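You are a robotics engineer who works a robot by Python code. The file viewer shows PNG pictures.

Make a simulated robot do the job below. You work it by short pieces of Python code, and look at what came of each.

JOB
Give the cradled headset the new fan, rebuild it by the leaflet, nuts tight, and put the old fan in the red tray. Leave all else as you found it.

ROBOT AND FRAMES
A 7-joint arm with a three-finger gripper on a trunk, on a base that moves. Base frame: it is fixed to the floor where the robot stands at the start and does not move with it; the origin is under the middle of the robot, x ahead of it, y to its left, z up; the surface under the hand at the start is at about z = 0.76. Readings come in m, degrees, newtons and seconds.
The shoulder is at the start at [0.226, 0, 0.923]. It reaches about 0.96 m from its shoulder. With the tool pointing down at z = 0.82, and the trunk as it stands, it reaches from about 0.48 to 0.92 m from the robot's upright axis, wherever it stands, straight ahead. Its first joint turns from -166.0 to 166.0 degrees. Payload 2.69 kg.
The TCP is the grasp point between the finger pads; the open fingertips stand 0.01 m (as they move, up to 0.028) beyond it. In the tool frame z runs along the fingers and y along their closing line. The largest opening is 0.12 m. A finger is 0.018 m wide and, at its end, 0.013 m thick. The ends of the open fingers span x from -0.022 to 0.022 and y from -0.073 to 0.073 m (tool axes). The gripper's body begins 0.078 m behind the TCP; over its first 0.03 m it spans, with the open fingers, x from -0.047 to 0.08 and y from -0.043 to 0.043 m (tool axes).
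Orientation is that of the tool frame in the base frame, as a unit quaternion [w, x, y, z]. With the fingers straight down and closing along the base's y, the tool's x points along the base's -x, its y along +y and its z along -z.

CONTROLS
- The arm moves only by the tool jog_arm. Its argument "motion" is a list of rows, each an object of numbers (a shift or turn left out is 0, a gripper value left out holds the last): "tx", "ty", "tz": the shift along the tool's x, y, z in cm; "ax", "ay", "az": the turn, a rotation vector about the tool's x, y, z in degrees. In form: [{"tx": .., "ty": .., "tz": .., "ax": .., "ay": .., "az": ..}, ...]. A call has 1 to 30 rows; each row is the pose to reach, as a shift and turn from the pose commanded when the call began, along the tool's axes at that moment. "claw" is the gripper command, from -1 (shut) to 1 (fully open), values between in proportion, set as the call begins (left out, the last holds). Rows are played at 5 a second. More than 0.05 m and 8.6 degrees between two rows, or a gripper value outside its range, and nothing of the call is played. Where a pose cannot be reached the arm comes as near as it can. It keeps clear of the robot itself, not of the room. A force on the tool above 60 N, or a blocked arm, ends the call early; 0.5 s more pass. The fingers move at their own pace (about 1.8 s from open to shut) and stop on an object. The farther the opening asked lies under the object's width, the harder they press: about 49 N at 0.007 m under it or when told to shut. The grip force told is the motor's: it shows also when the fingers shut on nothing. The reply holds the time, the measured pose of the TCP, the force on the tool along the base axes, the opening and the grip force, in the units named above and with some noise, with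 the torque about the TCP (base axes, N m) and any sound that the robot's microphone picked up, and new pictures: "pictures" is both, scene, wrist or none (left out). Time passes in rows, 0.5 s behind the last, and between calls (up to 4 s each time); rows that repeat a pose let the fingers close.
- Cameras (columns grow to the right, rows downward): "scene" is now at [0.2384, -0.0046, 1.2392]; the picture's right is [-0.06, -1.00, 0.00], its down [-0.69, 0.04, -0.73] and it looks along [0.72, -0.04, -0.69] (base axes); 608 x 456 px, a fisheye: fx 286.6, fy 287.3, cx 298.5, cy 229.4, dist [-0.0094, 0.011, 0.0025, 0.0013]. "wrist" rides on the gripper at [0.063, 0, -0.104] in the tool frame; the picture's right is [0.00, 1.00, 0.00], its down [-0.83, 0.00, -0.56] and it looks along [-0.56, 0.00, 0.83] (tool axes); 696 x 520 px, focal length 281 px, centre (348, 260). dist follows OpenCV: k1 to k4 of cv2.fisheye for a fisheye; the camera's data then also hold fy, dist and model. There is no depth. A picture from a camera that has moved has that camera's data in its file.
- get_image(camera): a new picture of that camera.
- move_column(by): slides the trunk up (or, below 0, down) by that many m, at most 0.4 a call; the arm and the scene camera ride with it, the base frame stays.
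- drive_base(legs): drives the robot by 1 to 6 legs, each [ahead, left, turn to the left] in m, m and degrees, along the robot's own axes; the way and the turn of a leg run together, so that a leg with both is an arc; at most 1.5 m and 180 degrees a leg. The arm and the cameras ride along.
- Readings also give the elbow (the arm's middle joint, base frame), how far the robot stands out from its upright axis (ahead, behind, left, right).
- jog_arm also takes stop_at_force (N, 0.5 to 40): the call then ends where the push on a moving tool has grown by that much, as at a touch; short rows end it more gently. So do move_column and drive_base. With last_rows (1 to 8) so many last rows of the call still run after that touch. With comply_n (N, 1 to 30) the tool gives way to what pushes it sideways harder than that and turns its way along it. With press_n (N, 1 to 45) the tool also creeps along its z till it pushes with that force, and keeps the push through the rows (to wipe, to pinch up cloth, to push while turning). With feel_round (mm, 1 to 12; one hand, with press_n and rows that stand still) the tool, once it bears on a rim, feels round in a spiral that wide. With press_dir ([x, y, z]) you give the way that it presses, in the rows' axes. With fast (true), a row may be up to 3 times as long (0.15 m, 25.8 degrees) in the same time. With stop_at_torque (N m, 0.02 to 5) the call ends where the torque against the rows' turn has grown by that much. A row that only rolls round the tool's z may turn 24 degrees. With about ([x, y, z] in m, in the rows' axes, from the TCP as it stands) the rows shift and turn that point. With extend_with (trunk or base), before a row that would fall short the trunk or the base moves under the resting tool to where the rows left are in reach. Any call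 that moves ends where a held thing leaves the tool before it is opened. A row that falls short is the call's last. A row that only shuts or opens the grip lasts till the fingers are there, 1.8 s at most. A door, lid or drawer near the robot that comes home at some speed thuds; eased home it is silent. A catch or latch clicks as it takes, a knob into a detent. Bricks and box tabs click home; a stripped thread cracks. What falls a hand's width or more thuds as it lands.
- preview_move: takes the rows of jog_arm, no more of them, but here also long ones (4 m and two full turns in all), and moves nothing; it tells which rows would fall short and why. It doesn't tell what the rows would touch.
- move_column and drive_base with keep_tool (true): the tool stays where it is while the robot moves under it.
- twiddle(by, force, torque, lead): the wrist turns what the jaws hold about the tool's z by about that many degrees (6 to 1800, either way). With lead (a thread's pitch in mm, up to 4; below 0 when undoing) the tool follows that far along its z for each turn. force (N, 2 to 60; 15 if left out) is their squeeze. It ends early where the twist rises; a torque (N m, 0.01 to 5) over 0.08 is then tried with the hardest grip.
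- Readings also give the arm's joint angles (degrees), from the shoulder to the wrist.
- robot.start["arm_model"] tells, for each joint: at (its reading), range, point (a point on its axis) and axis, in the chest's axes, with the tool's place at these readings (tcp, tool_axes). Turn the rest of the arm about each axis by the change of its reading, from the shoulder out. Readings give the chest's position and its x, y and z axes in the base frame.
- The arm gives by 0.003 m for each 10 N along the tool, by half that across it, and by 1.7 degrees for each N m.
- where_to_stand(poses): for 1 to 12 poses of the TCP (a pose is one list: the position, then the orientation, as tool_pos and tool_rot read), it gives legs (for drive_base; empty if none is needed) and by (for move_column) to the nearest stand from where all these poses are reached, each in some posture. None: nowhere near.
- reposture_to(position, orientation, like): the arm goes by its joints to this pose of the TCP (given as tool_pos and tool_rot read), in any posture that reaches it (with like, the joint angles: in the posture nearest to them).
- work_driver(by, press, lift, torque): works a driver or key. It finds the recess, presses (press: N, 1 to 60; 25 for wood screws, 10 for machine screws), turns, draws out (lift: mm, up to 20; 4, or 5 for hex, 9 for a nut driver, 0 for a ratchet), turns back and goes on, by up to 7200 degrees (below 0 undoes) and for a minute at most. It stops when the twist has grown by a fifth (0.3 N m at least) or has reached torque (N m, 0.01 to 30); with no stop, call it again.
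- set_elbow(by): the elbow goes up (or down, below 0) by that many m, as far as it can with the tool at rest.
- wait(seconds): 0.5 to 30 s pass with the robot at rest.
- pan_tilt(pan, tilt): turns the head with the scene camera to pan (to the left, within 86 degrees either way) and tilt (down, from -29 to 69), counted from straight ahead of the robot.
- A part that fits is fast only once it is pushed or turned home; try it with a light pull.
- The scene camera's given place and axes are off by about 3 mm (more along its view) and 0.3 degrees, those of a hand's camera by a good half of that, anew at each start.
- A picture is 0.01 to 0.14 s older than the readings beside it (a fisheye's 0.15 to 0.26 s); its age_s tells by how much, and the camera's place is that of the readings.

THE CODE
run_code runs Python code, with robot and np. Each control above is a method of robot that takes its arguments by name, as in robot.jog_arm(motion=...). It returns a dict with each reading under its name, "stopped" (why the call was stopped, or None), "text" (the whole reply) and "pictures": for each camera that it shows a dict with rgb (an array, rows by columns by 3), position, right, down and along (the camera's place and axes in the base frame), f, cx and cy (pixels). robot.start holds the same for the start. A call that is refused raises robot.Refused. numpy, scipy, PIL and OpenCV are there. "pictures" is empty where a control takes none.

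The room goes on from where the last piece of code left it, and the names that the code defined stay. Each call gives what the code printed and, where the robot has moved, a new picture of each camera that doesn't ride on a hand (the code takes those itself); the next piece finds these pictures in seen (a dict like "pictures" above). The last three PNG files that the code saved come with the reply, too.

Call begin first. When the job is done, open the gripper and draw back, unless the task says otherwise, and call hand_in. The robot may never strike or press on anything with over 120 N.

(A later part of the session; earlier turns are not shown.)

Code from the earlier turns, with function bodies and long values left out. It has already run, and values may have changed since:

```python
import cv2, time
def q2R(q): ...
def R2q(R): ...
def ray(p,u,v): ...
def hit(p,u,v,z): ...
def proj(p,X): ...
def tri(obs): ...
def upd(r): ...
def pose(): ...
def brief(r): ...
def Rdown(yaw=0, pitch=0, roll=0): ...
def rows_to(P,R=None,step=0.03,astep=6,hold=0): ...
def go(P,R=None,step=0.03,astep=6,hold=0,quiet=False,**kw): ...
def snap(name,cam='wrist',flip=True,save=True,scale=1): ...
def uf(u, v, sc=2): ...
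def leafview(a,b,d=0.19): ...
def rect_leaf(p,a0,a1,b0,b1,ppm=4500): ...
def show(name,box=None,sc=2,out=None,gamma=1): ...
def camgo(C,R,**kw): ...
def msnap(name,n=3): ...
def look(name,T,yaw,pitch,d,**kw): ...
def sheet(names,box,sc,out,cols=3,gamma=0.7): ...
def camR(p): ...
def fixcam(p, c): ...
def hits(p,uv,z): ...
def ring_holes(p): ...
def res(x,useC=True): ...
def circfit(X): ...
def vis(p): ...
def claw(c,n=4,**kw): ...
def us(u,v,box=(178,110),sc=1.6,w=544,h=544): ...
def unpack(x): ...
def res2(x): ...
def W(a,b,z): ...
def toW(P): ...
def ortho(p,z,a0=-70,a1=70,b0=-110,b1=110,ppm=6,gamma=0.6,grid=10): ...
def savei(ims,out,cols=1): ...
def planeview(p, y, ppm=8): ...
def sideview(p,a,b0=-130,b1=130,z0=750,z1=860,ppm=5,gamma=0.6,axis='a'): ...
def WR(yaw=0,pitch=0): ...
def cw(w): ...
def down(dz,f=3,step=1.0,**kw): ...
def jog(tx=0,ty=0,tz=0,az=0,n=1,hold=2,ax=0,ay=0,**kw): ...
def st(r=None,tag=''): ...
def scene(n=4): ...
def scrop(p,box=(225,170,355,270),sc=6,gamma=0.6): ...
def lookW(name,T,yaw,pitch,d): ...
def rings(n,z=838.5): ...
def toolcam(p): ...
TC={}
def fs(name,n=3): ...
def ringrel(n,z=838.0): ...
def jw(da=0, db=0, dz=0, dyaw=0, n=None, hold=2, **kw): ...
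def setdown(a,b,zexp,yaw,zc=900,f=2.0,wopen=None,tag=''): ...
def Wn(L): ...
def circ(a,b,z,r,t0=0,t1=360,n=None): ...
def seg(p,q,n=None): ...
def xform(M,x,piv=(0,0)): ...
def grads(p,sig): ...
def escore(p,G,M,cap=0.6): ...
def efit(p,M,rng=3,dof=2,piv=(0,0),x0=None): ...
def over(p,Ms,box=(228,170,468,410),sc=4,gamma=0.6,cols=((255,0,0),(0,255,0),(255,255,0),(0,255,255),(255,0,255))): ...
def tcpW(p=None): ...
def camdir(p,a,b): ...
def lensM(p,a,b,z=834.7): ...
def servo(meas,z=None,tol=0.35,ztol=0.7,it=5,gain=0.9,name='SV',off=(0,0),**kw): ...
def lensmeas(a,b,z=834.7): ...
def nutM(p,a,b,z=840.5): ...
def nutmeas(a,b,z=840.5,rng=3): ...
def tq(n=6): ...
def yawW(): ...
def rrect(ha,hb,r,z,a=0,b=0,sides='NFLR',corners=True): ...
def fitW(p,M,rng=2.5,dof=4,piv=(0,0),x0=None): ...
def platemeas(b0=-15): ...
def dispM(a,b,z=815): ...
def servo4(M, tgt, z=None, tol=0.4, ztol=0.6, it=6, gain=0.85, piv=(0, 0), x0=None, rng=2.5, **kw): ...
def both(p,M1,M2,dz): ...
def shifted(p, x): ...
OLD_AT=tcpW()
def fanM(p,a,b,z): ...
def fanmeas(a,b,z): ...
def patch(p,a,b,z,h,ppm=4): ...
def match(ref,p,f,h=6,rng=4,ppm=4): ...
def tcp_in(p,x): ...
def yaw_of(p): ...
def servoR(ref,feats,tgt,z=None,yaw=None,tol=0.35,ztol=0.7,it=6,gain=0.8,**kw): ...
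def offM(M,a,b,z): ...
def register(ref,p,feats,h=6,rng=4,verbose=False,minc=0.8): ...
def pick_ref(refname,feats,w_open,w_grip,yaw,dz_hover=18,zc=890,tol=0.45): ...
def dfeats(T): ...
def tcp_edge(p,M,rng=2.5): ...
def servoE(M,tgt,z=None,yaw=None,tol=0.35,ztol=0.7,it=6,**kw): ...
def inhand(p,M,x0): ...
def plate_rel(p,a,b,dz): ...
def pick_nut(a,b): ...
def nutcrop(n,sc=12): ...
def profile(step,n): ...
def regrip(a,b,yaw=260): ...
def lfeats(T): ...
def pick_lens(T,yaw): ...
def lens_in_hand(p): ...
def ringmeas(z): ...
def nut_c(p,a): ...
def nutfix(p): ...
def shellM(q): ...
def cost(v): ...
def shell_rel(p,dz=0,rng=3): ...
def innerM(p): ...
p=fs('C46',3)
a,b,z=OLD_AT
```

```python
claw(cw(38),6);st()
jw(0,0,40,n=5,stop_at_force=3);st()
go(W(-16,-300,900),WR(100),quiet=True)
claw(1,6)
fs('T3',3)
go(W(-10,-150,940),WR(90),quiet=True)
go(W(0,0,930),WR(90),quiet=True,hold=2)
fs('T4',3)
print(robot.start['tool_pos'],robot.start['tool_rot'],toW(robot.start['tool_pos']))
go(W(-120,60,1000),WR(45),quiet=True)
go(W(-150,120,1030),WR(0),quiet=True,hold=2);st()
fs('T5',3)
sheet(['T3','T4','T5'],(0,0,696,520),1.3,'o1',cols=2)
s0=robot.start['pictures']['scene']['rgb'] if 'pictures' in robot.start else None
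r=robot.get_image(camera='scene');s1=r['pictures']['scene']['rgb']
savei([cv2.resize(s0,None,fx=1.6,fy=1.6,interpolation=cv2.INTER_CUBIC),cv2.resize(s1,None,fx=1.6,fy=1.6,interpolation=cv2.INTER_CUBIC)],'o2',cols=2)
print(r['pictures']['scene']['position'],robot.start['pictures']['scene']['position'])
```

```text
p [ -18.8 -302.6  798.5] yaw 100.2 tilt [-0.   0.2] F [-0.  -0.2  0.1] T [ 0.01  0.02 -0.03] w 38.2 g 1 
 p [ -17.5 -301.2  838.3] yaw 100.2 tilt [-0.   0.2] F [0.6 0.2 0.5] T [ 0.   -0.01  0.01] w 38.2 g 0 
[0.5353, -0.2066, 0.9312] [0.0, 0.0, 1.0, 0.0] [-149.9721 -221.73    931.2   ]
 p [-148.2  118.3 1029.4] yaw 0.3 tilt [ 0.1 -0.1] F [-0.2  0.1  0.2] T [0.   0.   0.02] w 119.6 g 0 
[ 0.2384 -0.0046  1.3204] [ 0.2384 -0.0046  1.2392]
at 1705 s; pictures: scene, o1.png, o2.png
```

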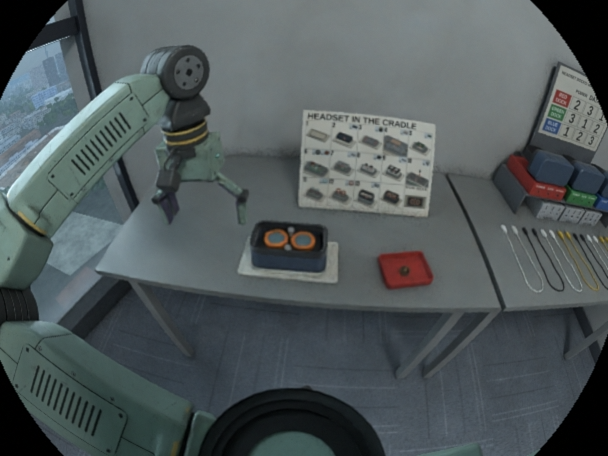

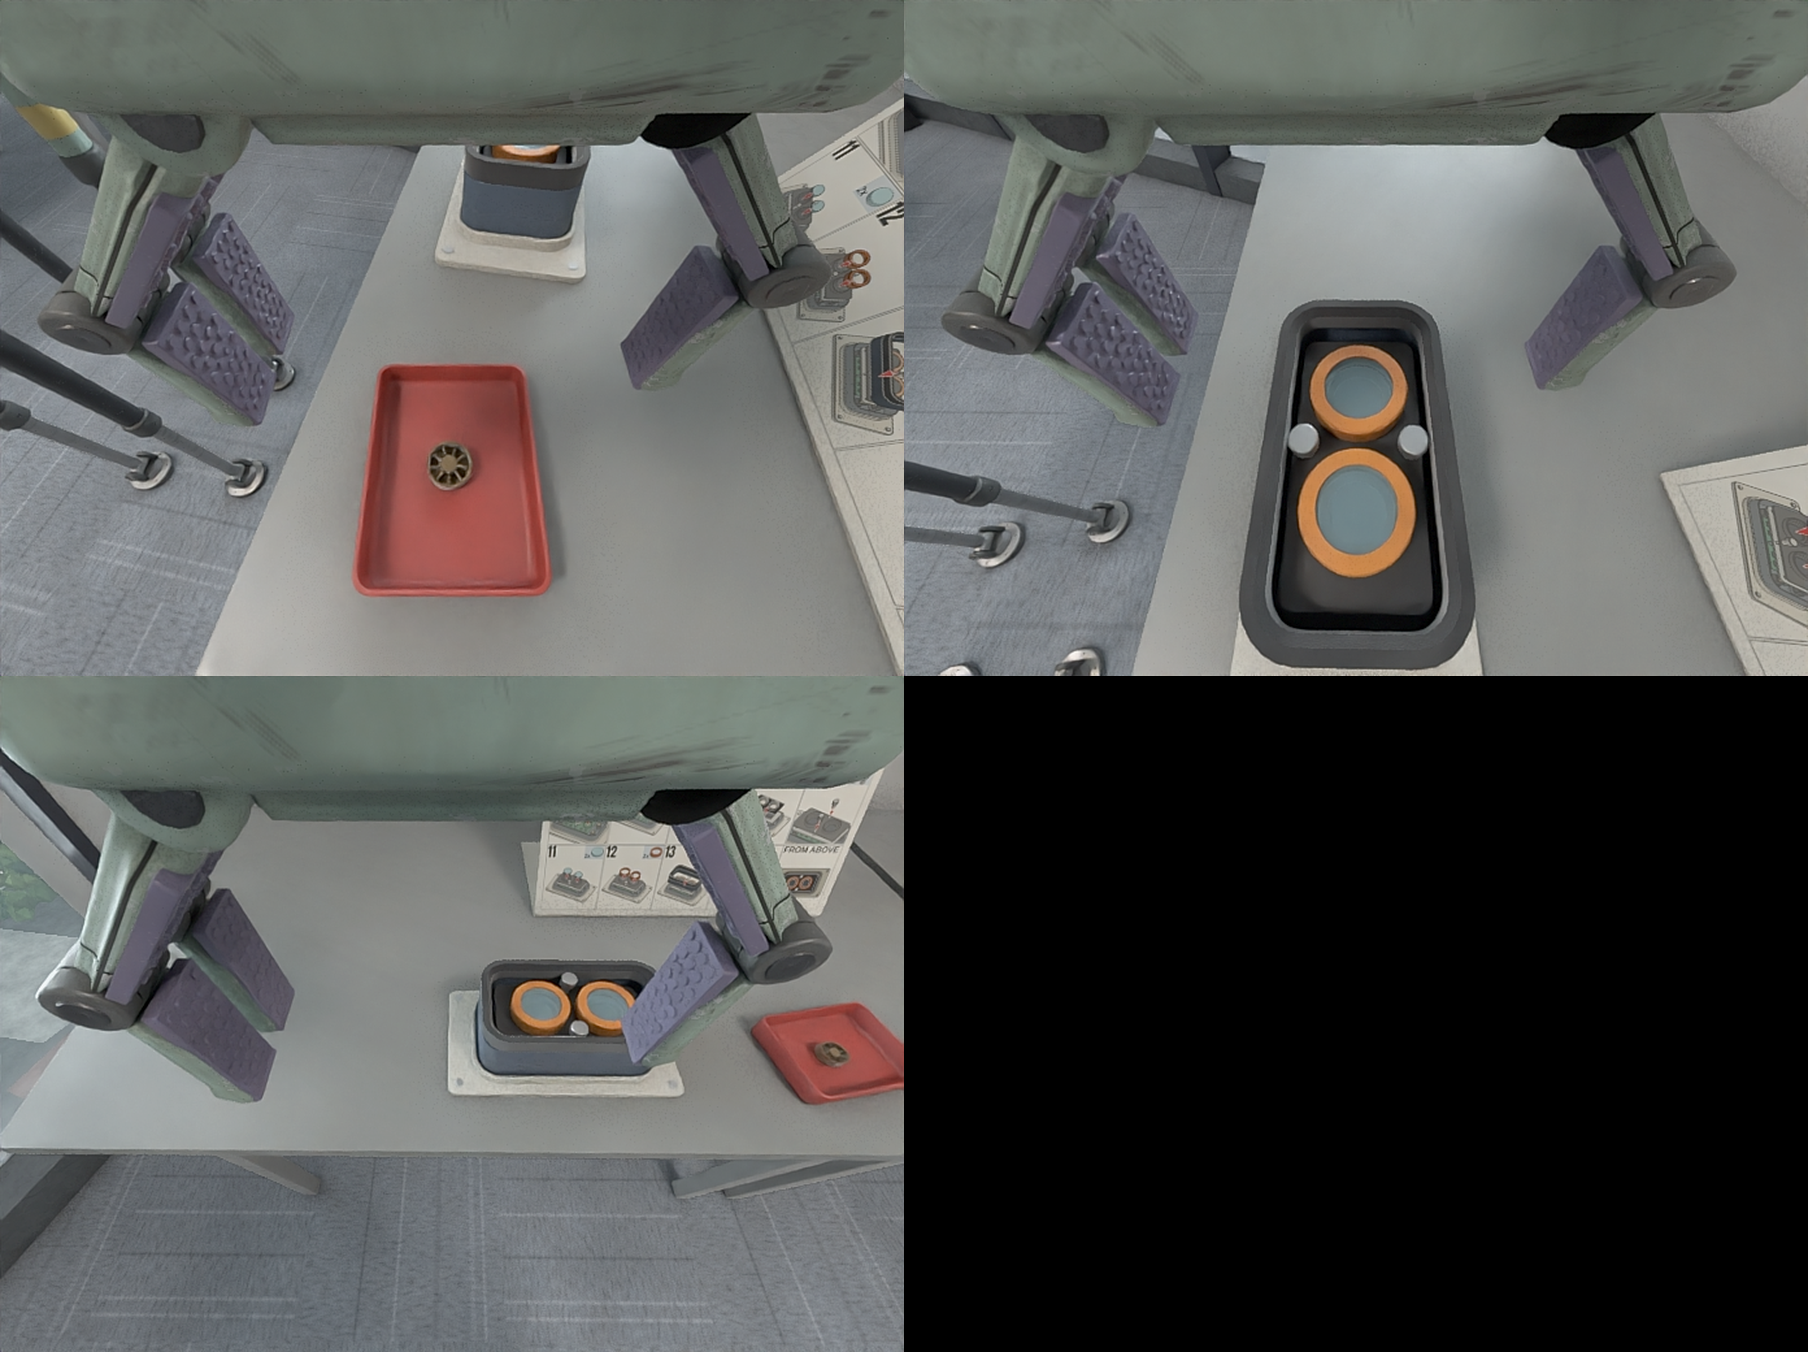

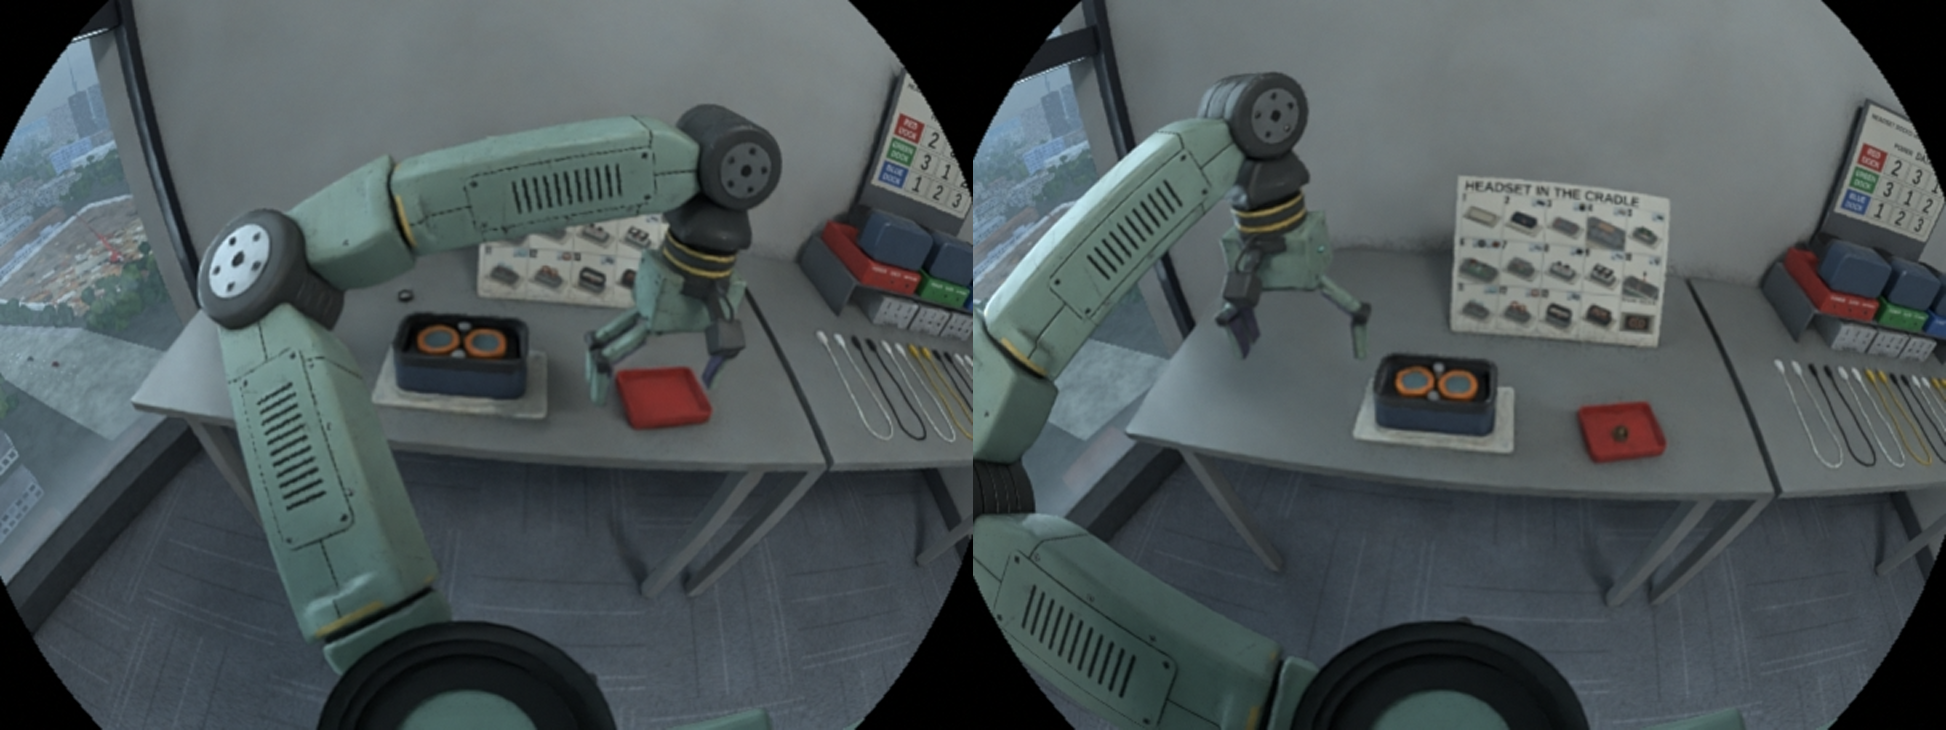

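Request:
hand_in()

```text
Handed in.
```

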